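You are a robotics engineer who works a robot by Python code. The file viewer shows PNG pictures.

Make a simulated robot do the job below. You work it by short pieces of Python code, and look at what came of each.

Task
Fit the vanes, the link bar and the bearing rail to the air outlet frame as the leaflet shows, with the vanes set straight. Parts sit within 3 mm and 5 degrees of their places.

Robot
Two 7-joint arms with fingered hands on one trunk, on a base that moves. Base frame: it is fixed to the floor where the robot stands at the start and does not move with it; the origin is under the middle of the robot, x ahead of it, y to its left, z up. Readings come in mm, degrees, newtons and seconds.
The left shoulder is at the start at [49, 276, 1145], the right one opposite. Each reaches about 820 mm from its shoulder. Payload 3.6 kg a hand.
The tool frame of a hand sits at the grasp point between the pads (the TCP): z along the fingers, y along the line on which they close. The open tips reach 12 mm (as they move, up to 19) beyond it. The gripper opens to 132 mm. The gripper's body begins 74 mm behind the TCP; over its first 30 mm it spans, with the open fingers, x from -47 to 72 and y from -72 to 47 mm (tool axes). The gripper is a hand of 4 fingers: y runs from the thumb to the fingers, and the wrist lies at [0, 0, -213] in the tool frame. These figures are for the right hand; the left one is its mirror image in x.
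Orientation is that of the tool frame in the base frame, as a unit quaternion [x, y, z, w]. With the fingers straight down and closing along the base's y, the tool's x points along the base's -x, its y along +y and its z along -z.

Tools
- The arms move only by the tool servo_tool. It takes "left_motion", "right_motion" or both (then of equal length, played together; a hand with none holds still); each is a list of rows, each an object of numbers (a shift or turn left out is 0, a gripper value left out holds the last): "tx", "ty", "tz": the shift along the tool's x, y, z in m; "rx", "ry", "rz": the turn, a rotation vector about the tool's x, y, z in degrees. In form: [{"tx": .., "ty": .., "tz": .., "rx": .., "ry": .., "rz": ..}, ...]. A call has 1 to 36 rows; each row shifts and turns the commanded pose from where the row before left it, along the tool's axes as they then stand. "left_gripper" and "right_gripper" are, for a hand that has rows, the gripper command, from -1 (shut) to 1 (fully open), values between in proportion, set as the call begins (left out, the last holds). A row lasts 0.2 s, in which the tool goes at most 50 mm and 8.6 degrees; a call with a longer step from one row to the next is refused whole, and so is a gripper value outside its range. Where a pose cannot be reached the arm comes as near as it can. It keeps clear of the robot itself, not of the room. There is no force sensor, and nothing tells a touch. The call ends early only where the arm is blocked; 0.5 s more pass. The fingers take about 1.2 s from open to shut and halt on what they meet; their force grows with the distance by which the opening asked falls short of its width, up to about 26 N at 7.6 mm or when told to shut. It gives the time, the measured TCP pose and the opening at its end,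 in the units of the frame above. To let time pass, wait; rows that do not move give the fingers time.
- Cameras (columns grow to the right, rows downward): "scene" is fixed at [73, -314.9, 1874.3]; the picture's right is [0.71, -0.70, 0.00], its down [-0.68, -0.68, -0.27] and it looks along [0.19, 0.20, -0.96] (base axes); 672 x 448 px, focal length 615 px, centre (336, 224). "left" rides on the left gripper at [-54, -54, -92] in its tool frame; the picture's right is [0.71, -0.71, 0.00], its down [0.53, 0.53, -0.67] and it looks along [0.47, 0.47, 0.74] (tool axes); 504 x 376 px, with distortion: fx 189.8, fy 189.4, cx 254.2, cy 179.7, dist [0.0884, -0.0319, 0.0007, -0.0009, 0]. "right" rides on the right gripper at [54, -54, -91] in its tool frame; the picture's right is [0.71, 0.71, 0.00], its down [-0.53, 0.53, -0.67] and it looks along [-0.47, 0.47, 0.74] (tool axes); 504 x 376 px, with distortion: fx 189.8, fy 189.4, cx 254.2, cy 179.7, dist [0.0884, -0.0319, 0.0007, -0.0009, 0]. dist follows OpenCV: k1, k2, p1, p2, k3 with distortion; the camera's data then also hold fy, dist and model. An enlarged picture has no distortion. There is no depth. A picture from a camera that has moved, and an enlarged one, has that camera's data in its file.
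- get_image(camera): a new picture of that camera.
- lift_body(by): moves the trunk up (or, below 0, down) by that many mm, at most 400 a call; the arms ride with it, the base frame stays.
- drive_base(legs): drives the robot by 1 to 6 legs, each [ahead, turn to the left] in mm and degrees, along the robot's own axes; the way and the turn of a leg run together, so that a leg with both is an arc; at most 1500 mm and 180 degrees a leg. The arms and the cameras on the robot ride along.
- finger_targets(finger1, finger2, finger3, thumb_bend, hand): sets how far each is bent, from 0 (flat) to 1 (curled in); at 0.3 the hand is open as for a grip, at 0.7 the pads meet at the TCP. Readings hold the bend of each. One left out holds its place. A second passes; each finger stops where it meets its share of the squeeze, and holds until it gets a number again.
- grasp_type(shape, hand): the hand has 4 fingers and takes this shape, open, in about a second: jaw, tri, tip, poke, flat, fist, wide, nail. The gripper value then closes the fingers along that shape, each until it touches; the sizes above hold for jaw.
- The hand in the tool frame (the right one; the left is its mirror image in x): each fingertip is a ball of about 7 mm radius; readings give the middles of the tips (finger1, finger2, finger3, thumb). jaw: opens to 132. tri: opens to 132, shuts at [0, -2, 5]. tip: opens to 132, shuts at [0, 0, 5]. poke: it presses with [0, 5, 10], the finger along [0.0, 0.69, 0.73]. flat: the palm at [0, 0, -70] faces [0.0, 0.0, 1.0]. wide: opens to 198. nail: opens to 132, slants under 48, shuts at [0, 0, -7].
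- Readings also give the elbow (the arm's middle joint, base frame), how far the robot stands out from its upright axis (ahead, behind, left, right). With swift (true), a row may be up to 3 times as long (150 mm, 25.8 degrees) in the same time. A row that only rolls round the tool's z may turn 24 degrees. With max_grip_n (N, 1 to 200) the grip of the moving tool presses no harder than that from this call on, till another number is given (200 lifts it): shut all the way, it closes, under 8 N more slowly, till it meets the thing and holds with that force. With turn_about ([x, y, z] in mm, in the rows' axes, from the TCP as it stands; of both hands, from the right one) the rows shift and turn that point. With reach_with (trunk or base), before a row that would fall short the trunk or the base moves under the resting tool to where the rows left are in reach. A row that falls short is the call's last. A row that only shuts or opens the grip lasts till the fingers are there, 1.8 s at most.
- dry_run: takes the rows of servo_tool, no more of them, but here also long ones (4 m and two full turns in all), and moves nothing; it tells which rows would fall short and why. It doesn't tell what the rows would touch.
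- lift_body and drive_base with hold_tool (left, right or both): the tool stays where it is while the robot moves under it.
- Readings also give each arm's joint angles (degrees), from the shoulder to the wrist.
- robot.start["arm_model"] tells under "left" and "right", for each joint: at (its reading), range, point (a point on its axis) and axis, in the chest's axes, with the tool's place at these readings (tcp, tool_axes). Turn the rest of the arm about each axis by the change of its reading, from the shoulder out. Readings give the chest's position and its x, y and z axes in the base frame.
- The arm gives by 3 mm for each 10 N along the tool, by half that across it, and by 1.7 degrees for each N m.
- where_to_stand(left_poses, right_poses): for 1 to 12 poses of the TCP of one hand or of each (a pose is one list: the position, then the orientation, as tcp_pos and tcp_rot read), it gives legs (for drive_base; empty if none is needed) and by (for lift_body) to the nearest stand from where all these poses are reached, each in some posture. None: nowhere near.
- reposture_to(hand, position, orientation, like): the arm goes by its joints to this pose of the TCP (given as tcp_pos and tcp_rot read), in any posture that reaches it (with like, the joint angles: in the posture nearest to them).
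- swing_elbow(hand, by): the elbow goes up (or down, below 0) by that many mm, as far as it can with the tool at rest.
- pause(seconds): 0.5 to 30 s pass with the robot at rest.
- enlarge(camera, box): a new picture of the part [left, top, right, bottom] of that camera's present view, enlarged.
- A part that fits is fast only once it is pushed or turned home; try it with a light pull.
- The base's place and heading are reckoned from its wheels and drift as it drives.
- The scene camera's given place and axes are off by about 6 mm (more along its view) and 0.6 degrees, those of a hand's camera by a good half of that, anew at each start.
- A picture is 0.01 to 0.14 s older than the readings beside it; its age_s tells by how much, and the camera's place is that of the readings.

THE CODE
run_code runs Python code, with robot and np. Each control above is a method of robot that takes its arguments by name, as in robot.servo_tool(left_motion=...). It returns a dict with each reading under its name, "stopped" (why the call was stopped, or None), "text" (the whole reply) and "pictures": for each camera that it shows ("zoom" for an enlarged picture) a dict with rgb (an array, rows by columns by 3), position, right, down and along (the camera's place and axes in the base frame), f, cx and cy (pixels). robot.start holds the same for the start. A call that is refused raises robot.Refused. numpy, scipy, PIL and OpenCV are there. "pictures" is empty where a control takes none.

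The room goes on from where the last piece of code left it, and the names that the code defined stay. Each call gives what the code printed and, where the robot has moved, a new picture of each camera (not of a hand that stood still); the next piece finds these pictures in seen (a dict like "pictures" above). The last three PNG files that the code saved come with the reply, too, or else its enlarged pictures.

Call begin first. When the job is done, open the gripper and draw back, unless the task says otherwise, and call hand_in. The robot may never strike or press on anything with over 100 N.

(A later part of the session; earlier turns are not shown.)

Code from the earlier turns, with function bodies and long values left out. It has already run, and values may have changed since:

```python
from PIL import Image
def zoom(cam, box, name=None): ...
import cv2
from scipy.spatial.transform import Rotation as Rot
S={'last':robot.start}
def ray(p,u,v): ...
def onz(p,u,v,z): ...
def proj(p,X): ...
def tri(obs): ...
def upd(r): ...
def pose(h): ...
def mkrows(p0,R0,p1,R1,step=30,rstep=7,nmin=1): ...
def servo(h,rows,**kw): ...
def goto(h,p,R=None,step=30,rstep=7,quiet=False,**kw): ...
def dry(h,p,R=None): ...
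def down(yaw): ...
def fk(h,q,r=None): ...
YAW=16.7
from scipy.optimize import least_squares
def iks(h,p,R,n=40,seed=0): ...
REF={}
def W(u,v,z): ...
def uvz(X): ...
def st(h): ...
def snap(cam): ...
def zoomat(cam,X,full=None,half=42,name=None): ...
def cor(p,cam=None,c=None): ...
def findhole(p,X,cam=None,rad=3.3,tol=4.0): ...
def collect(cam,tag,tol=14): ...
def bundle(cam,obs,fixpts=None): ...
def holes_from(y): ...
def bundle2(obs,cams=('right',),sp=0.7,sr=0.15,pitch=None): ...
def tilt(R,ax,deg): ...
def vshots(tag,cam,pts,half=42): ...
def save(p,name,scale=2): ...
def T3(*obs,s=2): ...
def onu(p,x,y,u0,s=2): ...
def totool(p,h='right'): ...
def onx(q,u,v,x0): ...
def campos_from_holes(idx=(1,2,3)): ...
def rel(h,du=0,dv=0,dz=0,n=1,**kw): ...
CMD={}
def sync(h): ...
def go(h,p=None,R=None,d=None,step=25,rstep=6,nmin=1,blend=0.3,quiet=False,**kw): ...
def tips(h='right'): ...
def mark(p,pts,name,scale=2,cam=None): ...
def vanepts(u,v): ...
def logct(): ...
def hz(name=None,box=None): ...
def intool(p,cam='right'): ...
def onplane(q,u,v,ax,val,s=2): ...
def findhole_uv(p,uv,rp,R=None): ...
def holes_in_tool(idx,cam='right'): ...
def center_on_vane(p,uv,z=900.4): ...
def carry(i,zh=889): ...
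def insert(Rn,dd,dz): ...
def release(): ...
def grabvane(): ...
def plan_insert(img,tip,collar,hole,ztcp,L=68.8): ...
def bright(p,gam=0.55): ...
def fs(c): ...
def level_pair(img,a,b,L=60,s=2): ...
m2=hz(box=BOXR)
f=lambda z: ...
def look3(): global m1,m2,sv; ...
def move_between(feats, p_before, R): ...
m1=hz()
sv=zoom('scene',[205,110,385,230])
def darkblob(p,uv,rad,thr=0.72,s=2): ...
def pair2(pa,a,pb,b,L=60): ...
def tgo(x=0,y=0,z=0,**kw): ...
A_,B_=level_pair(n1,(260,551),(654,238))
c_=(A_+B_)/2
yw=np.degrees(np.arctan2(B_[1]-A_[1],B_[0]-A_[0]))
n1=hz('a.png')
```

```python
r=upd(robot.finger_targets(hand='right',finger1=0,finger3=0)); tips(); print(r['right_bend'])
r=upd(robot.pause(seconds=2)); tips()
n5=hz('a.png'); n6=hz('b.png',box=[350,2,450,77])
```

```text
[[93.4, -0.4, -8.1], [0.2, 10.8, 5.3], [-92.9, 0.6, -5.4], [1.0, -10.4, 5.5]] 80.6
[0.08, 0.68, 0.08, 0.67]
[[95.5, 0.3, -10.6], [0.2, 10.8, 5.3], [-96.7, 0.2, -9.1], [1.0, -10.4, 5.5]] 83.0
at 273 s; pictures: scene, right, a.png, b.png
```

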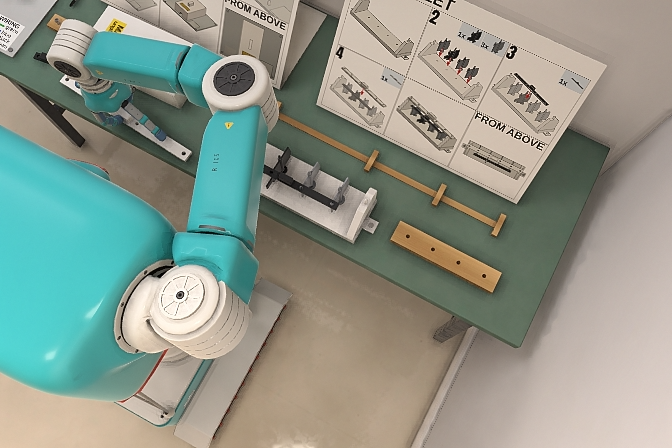

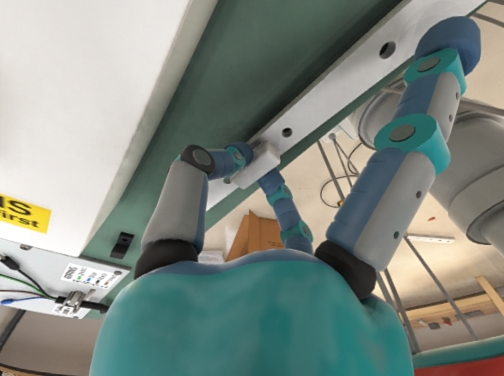

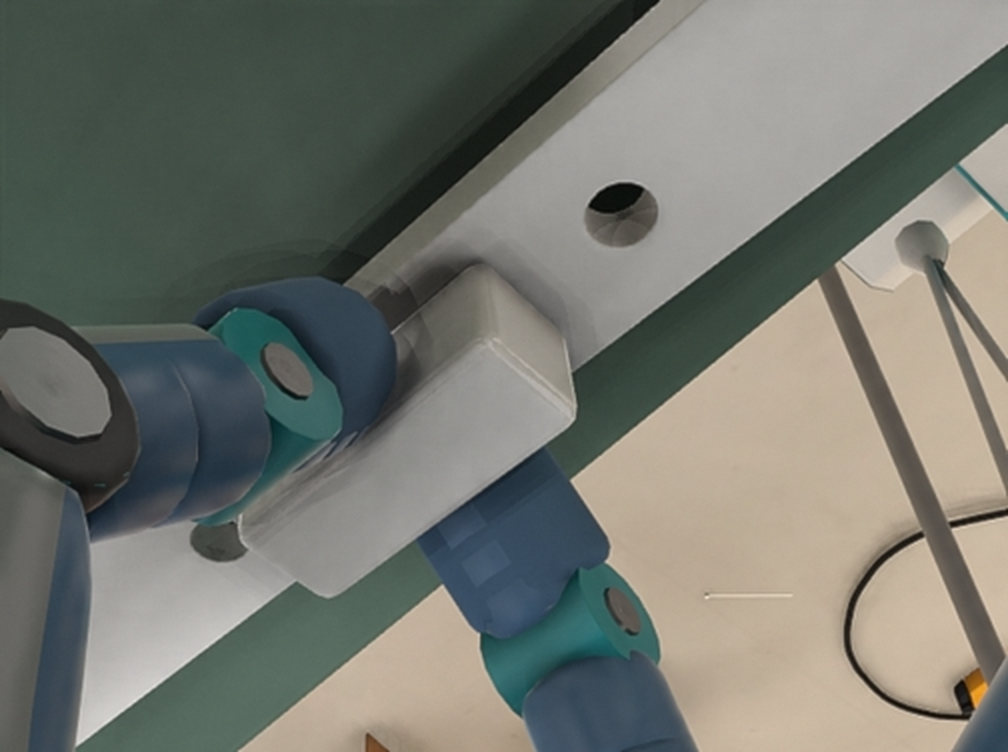

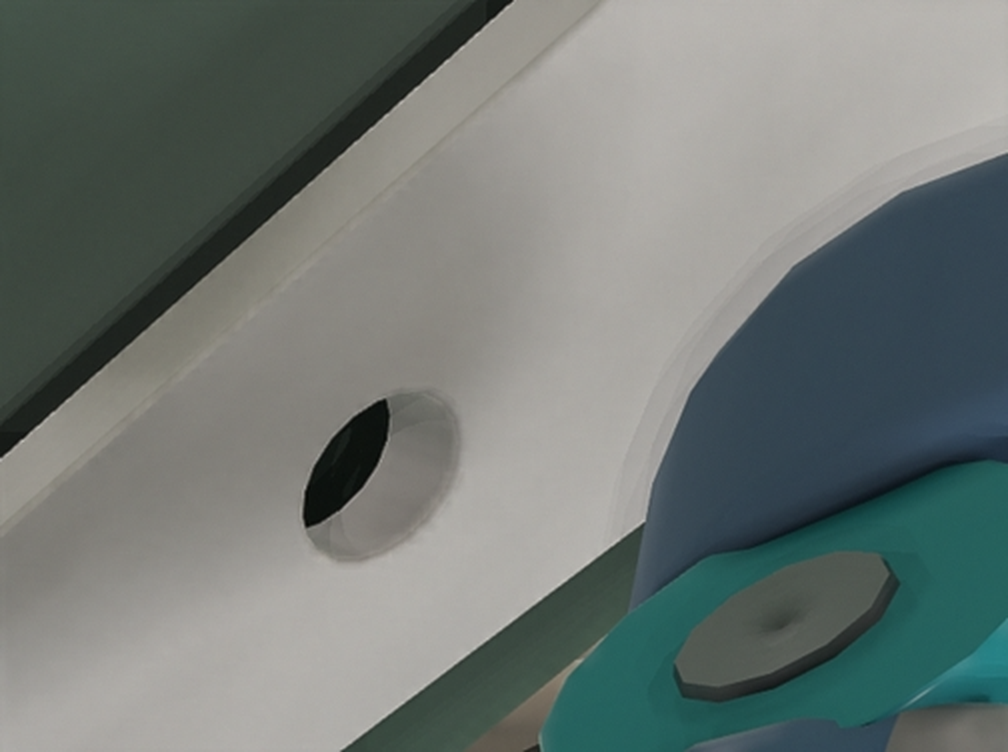

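```python
def fitbar(obs,y0=None):
    # obs: (img,uv,s) s = distance along the bar; returns centre and direction in the tool frame
    def f(x):
        d=np.array([1,x[3],x[4]]);d/=np.linalg.norm(d);res=[]
        for img,uv,s in obs:
            o,r_=ray(intool(img),uv[0]/2,uv[1]/2);X=x[:3]+d*s;res+=list(((X-o)-r_*((X-o)@r_))/0.15)
        return np.r_[res,x[4]/0.02]
    s=least_squares(f,[0,0,14,0,0]);print('bar centre',s.x[:3],'yaw',np.degrees(s.x[3]),'pitch',np.degrees(s.x[4]),'res',np.abs(f(s.x)).max()*0.15);return s.x
xb=fitbar([(n5,(219,541),-30),(n5,(621,214),30),(n6,(382,475),90)])
go('right',d=(0,0,40),step=8,quiet=True)
go('right',W(274,245,950),step=15,quiet=True)
Rf=down(YAW+90+0.25)
go('right',W(-70,292.8,950),Rf,step=15)
go('right',W(-70,292.8,922),Rf,step=8); tips(); st('right'); logct()
BOXR=[350,2,450,77];BOXE=[400,2,500,77]
def look4():
    global m1,m2,sv,svl,svr
    m1=hz('a.png'); m2=hz('b.png',box=BOXR)
    sv=zoom('scene',[205,110,385,230]); sv['cam']='scene'; save(sv,'c.png',1.5)
look4()
```

```text
bar centre [-0.29 -0.32 13.08] yaw 0.14880077635329989 pitch 0.09833124006924833 res 0.012871529225830201
right cmd [-70.  292.8 950. ] meas-cmd [ 0.75  0.99 -1.1 ] rot [-0.11  0.23  0.46] w 83.0
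right cmd [-70.  292.8 922. ] meas-cmd [-0.69  1.29 -0.4 ] rot [-0.12  0.23  0.14] w 83.0
[[95.5, 0.3, -10.6], [-0.1, 9.9, 5.1], [-96.7, 0.2, -9.1], [1.0, -10.4, 5.5]] 83.0
right uvz [-70.69 294.09 921.6 ] q [73.3, 65.9, -64.7, 129.9, -89.4, 89.1, 80.2] elbow uvz [-349.48  216.92 1140.1 ] chest z 1121.1
at 282 s; pictures: scene, right, a.png, b.png, c.png
```

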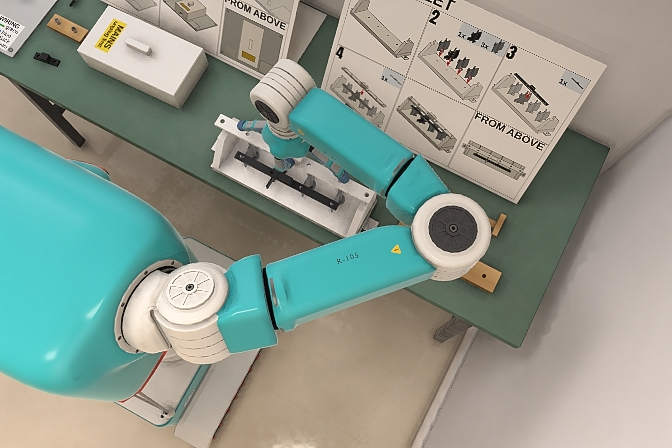

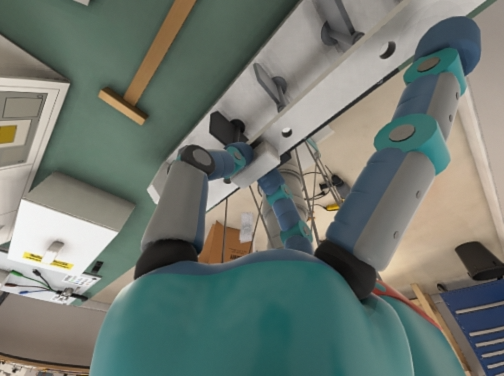

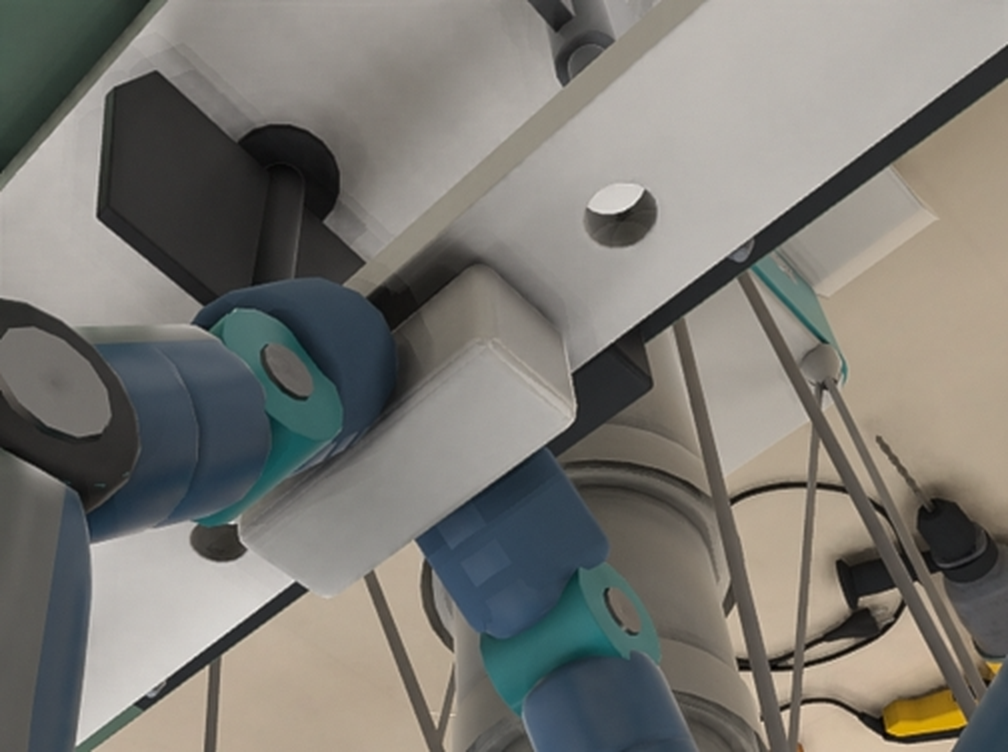

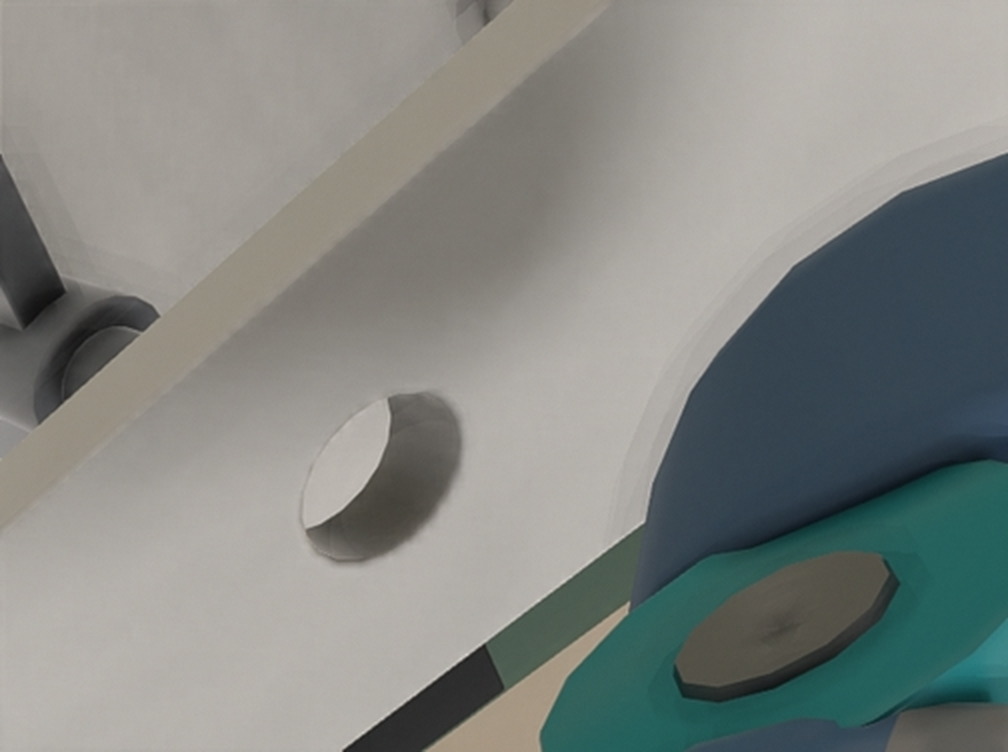

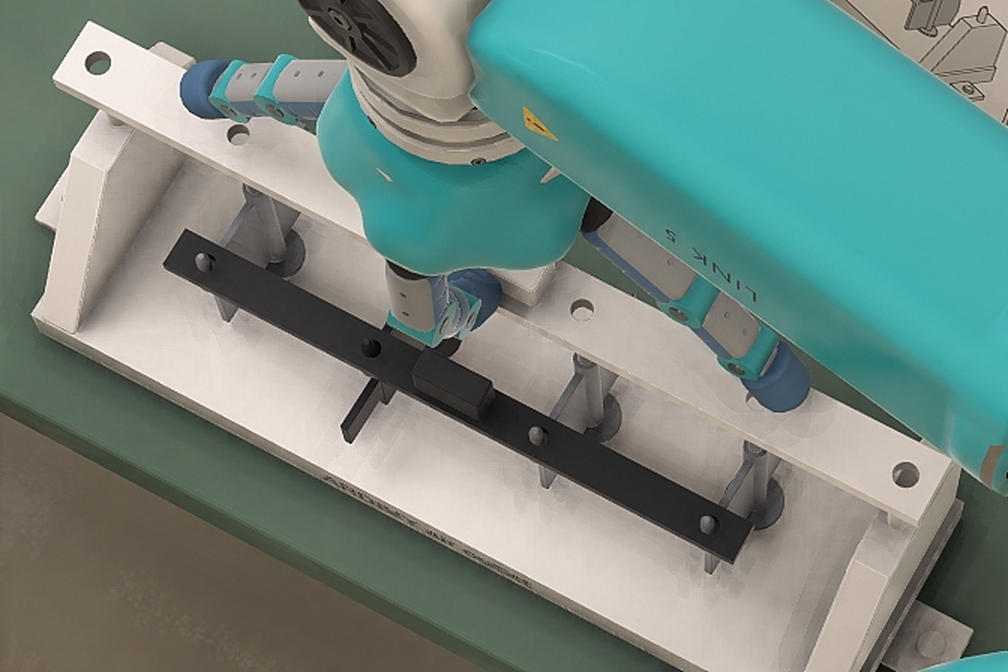

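```python
svc=cor(sv)
for uv in [(98,62),(238,134),(582,310),(905,474)]: print(uvz(onz(svc,uv[0]/1.5,uv[1]/1.5,908.7)))
def crop(p,c,R=45,s=6):
    x,y=int(c[0]),int(c[1]);return cv2.resize(p['rgb'][y-R:y+R,x-R:x+R],None,fx=s,fy=s,interpolation=cv2.INTER_CUBIC),(x-R,y-R)
cl=proj(cor(REF['frameL']),W(70,292.3,880))[0];cr=proj(cor(REF['frameR']),W(-210,293.7,880))[0]
il,ol=crop(REF['frameL'],cl);ir,or_=crop(REF['frameR'],cr)
for im,o,p,uu,vv in [(il,ol,REF['frameL'],70,292.3),(ir,or_,REF['frameR'],-210,293.7)]:
    for zz in (871,880,888):
        uv=(proj(cor(p),W(uu,vv,zz))[0]-o)*6; cv2.drawMarker(im,(int(uv[0]),int(uv[1])),(255,0,0),cv2.MARKER_CROSS,10,1)
Image.fromarray(np.hstack([il,ir])).save('a.png');print(ol,or_)
```

```text
[ 71.24 292.7  908.7 ]
[ 21.09 293.03 908.7 ]
[-99.43 294.06 908.7 ]
[-209.22  295.35  908.7 ]
(110, 54) (498, 140)
at 282 s; pictures: a.png
```

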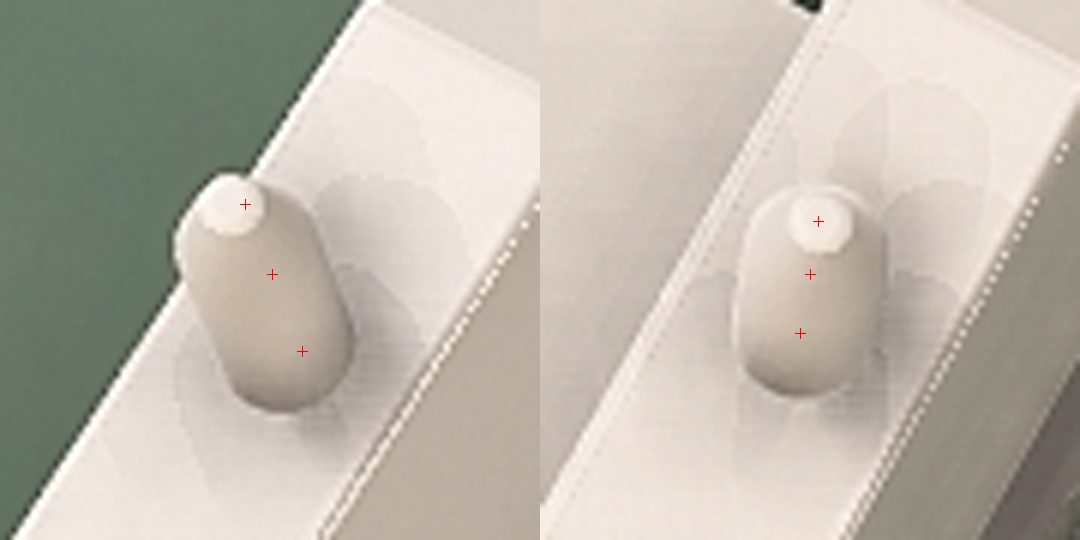

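```python
go('right',R=Rot.from_euler('z',-0.23,degrees=True)*CMD['right'][1],d=(-0.85,-1.15,-12),step=3,blend=0)
def ends():
    global svl,svr,m1,m2
    svl=zoom('scene',[195,100,307,175]);svr=zoom('scene',[285,150,397,225]);svl['cam']=svr['cam']='scene'
    Image.fromarray(np.hstack([svl['rgb'],svr['rgb']])).save('c.png')
    m1=hz('a.png'); m2=hz('b.png',box=BOXR)
ends()
```

```text
right cmd [-71.06 292.04 909.88] meas-cmd [-0.51  0.43 -0.68] rot [ 0.08  0.18 -0.18] w 83.0
at 283 s; pictures: scene, right, c.png, a.png, b.png
```

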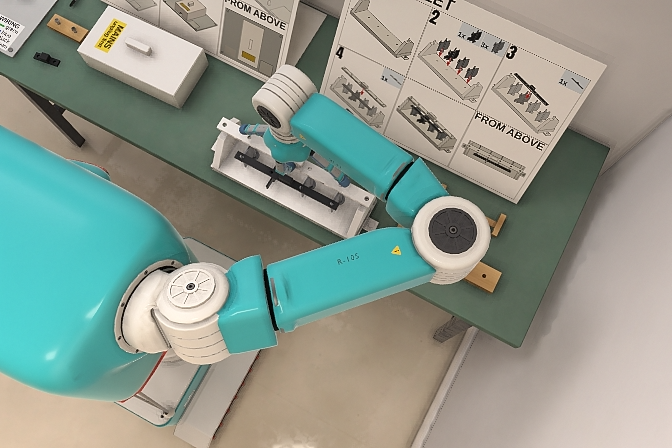

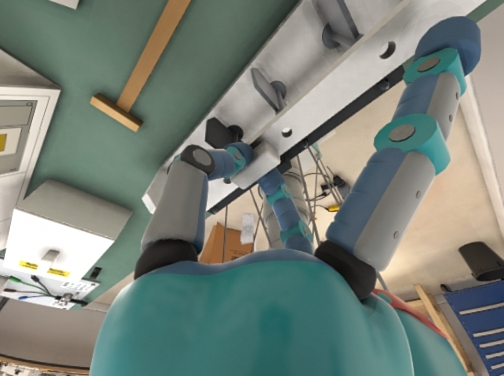

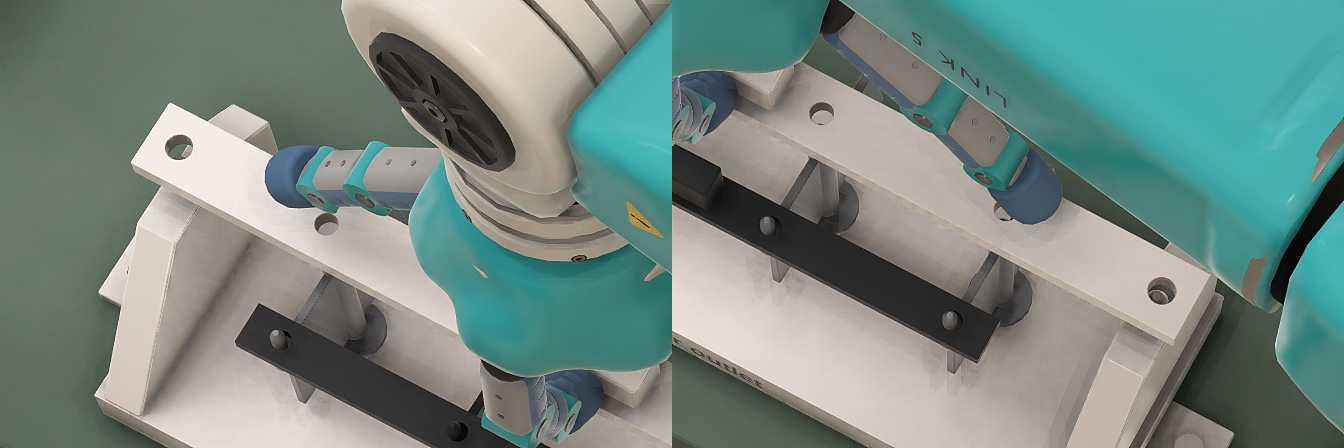

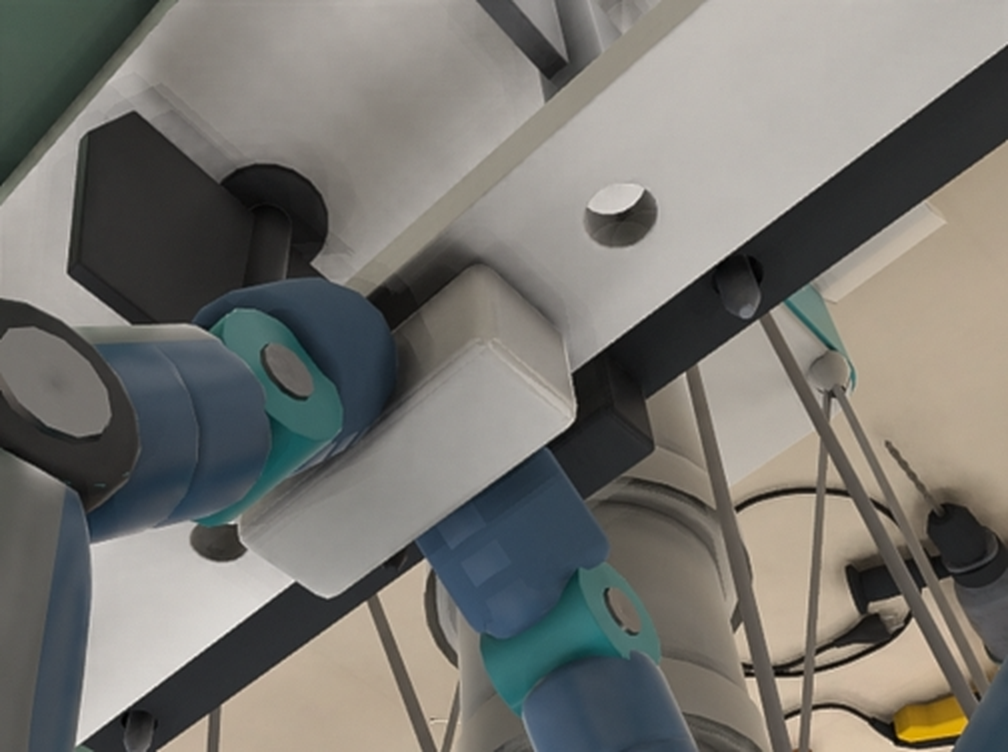

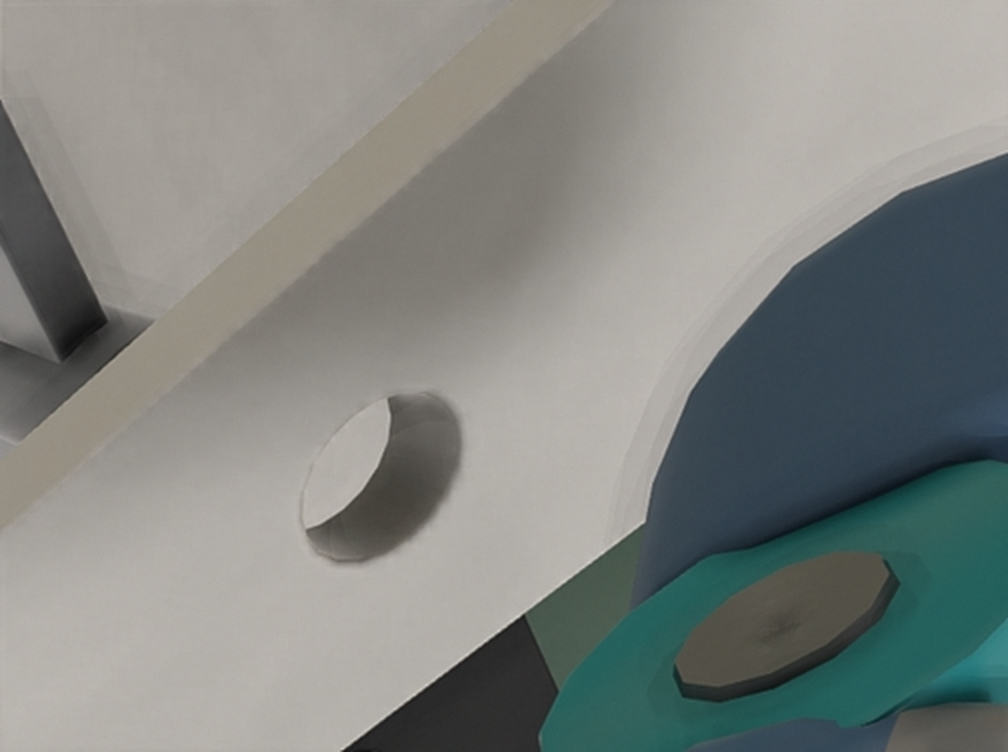

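```python
zt=896.3
print(uvz(onz(cor(svl),179,147,zt)),uvz(onz(cor(svr),1161.5-672,291,zt)),uvz(onz(cor(svr),821-672,113,zt)),uvz(onz(cor(svl),326,223,zt)))
def endcrops(name='a.png'):
    cl=proj(cor(svl),W(70.4,292.1,888))[0];cr=proj(cor(svr),W(-210.1,293.6,888))[0]
    il,ol=crop(svl,cl);ir,or_=crop(svr,cr)
    for im,o,c in [(il,ol,cl),(ir,or_,cr)]:
        uv=(c-o)*6; cv2.drawMarker(im,(int(uv[0]),int(uv[1])),(255,0,0),cv2.MARKER_CROSS,10,1)
    Image.fromarray(np.hstack([il,ir])).save(name)
endcrops()
```

```text
[ 69.29 292.89 896.3 ] [-211.37  293.11  896.3 ] [-100.98  293.09  896.3 ] [ 19.35 293.13 896.3 ]
at 283 s; pictures: a.png
```

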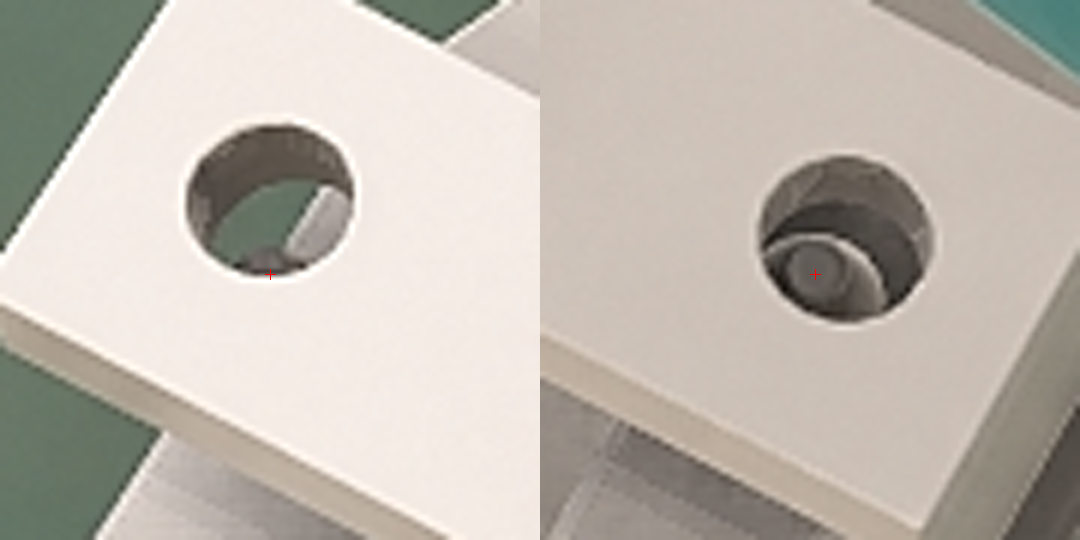

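```python
go('right',R=Rot.from_euler('z',0.18,degrees=True)*CMD['right'][1],d=(0.9,-0.15,-1),step=1,blend=0)
go('right',d=(0,0,-4.5),step=1.2,blend=0)
ends(); endcrops('c.png')
```

```text
right cmd [-70.16 291.89 908.88] meas-cmd [-1.01  2.06 -1.28] rot [ 0.08  0.18 -0.36] w 83.0
right cmd [-70.16 291.89 904.38] meas-cmd [ 0.07  1.24 -1.08] rot [-0.01  0.25  0.31] w 83.0
at 285 s; pictures: scene, right, a.png, b.png, c.png
```

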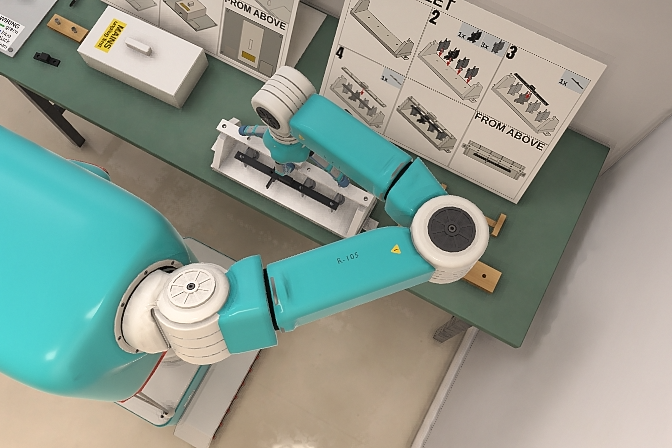

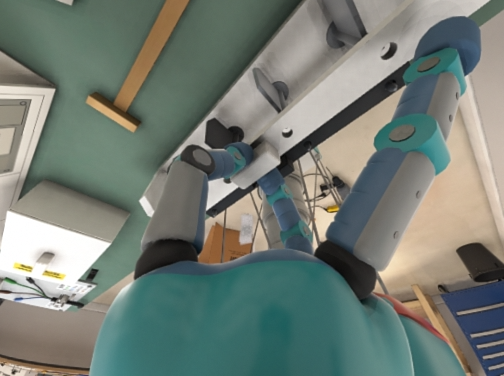

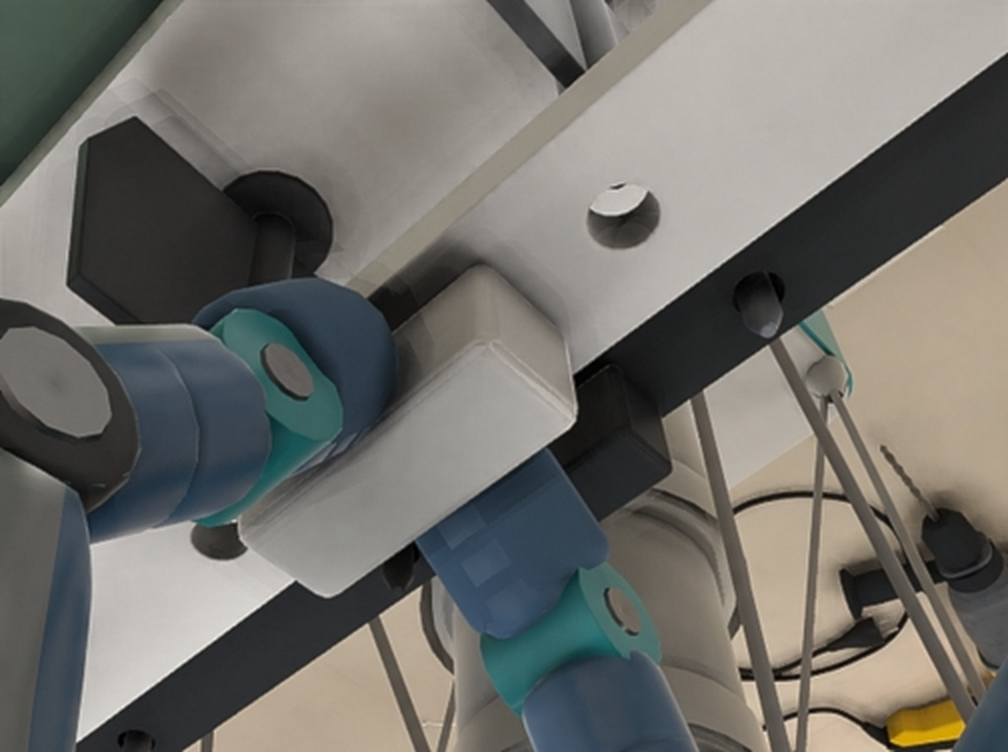

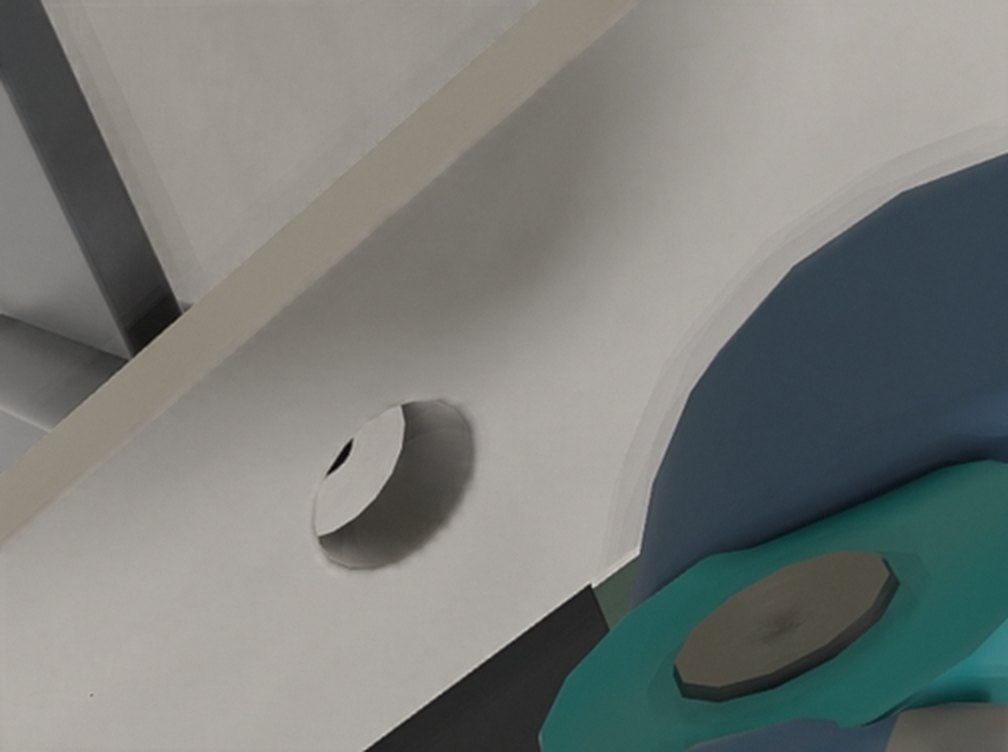

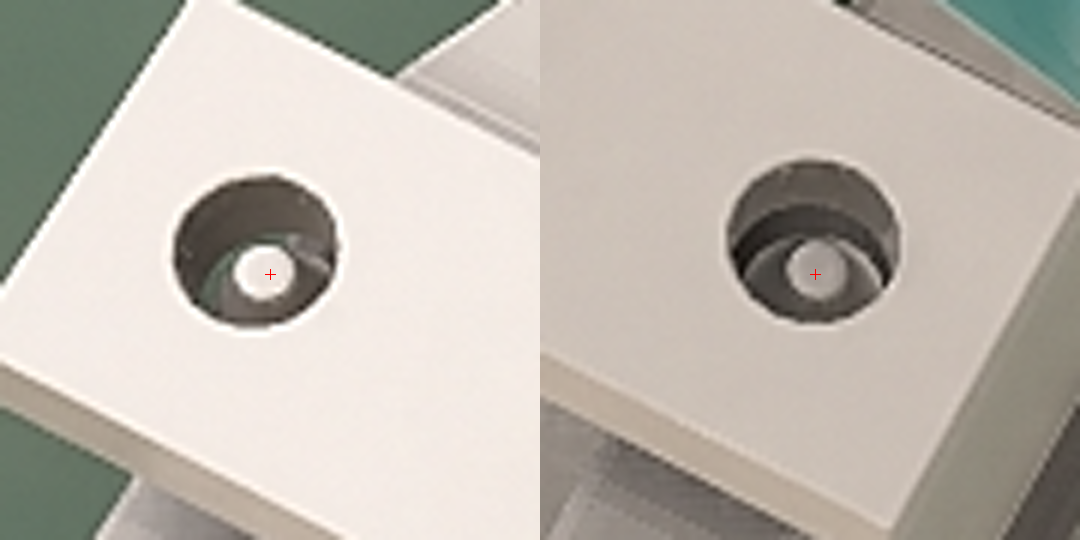

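```python
go('right',R=Rot.from_euler('z',-0.08,degrees=True)*CMD['right'][1],d=(0,-0.3,-4),step=1,blend=0)
ends()
```

```text
right cmd [-70.16 291.59 900.38] meas-cmd [-0.09  0.34  0.02] rot [-0.01  0.25  0.39] w 83.0
at 286 s; pictures: scene, right, c.png, a.png, b.png
```

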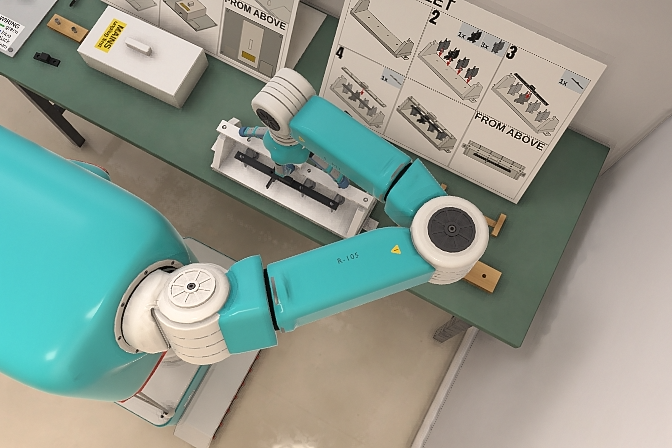

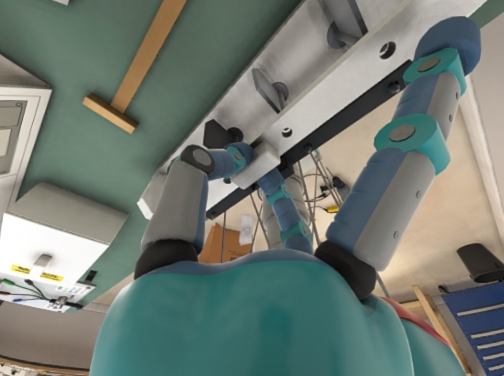

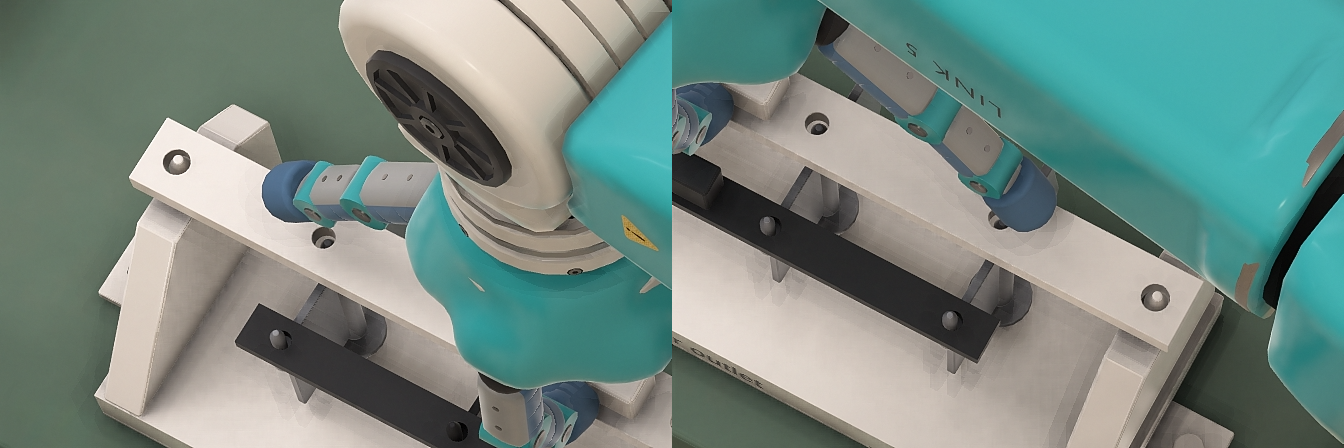

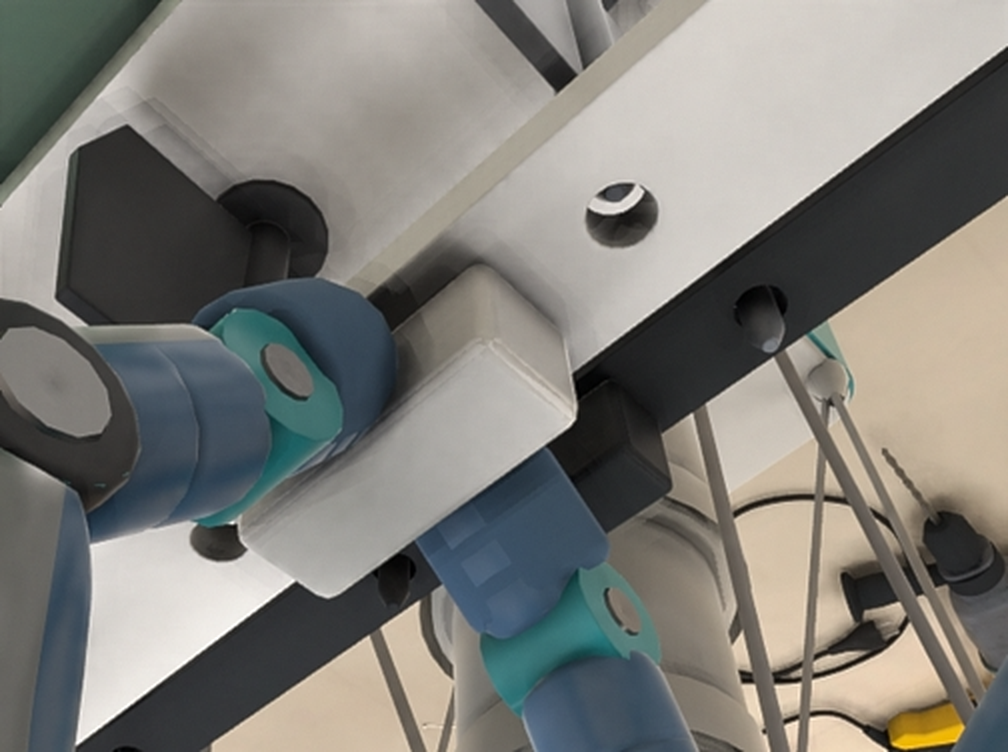

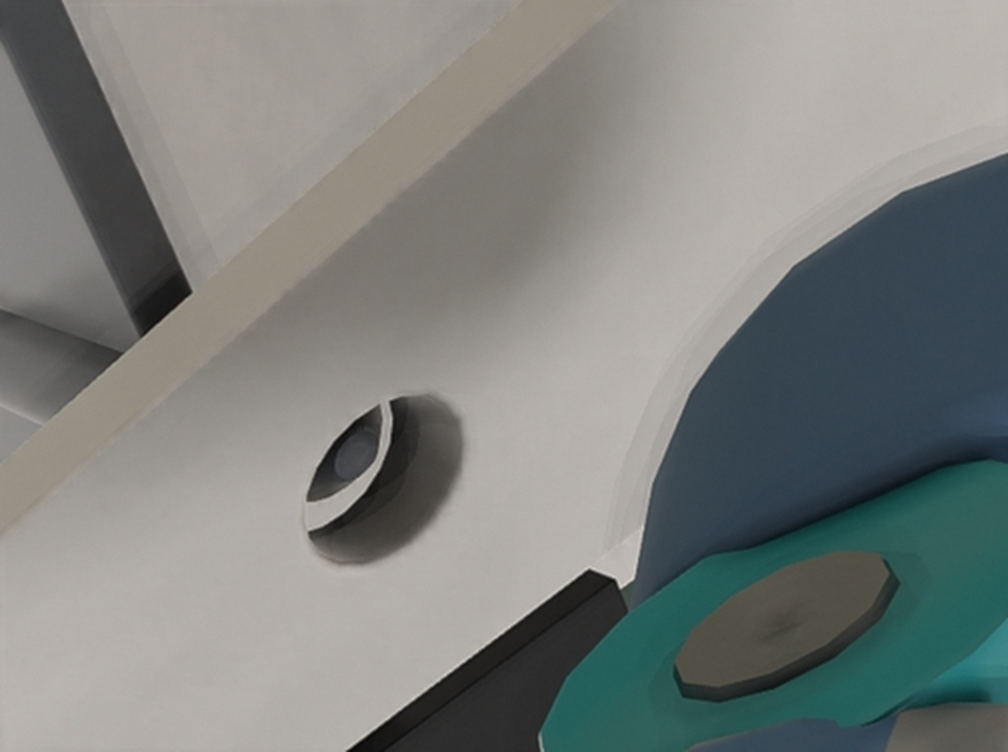

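```python
go('right',d=(-0.2,0.2,-5),step=1,blend=0)
ends()
```

```text
right cmd [-70.36 291.79 895.38] meas-cmd [-1.22  0.37 -0.48] rot [-0.01  0.25  0.39] w 83.0
at 288 s; pictures: scene, right, c.png, a.png, b.png
```

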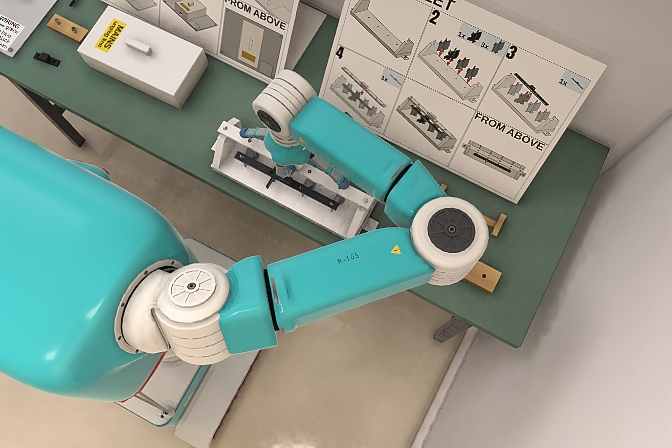

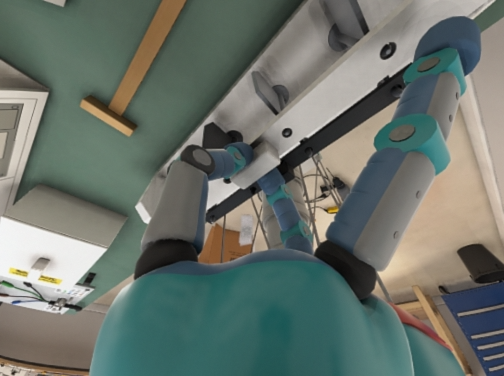

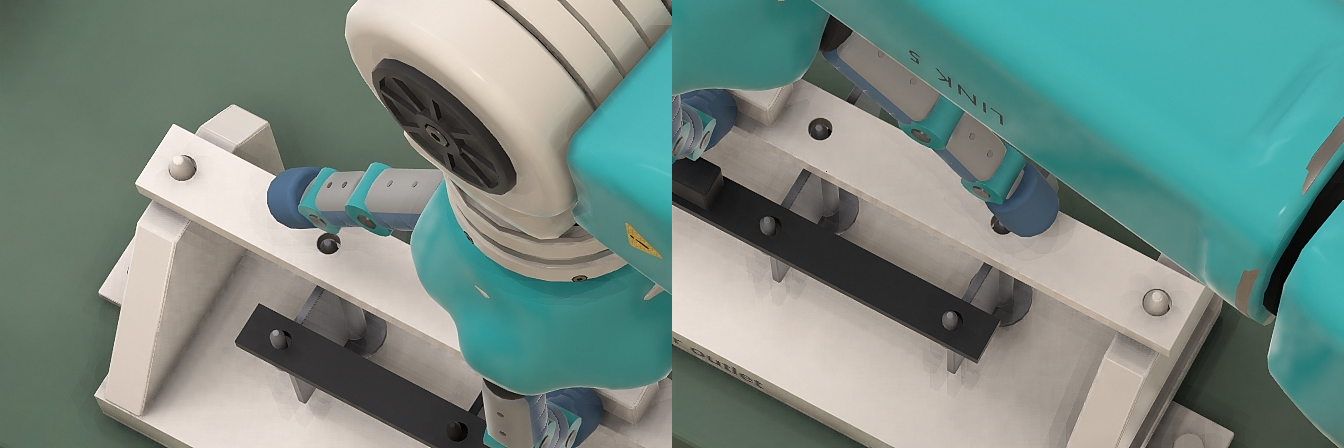

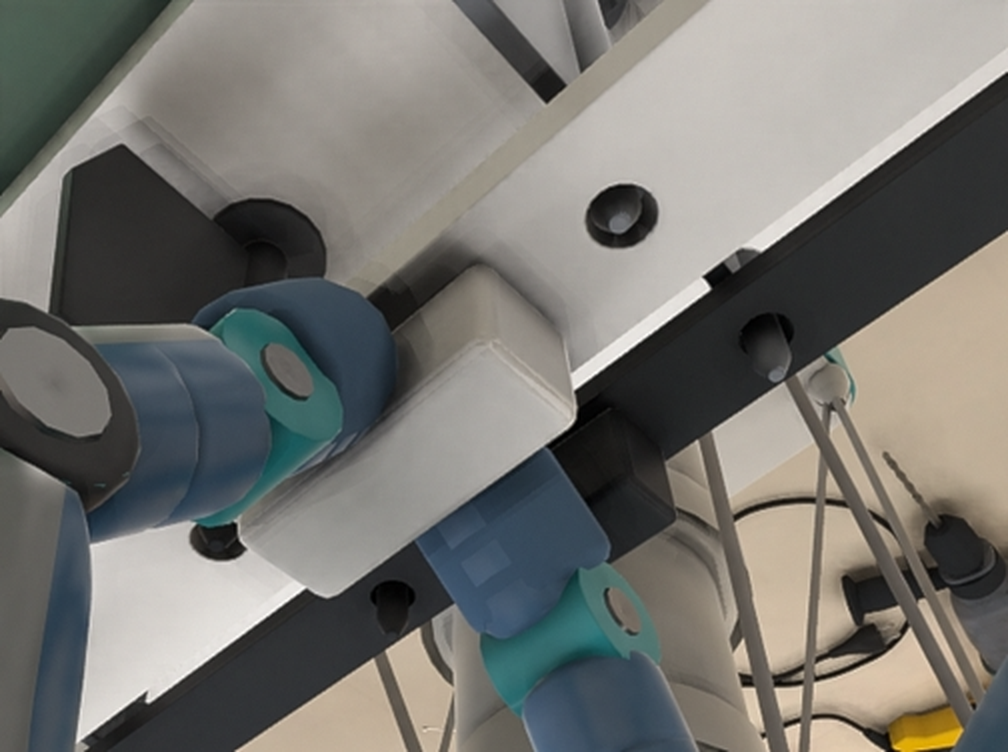

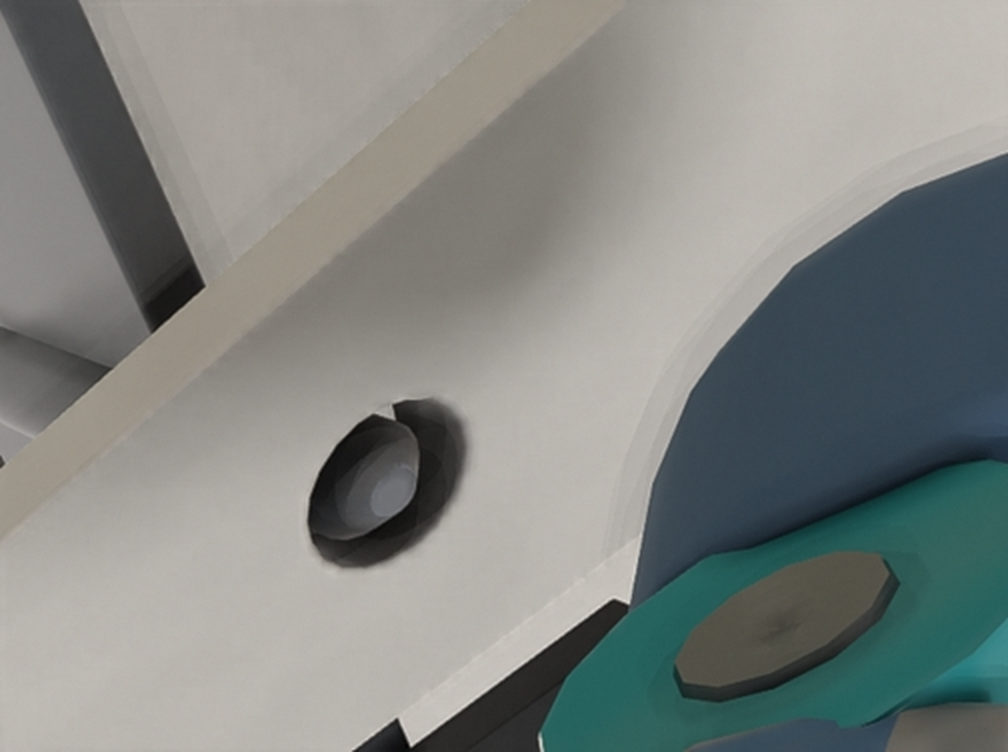

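```python
go('right',d=(0.2,0,-3),step=1,blend=0)
go('right',d=(0,0,-2),step=1,blend=0)
ends()
```

```text
right cmd [-70.16 291.79 892.38] meas-cmd [-1.55  0.12  0.12] rot [-0.01  0.25  0.39] w 83.0
right cmd [-70.16 291.79 890.38] meas-cmd [-1.5   0.66  1.62] rot [-0.01  0.25  0.39] w 83.0
at 290 s; pictures: scene, right, c.png, a.png, b.png
```

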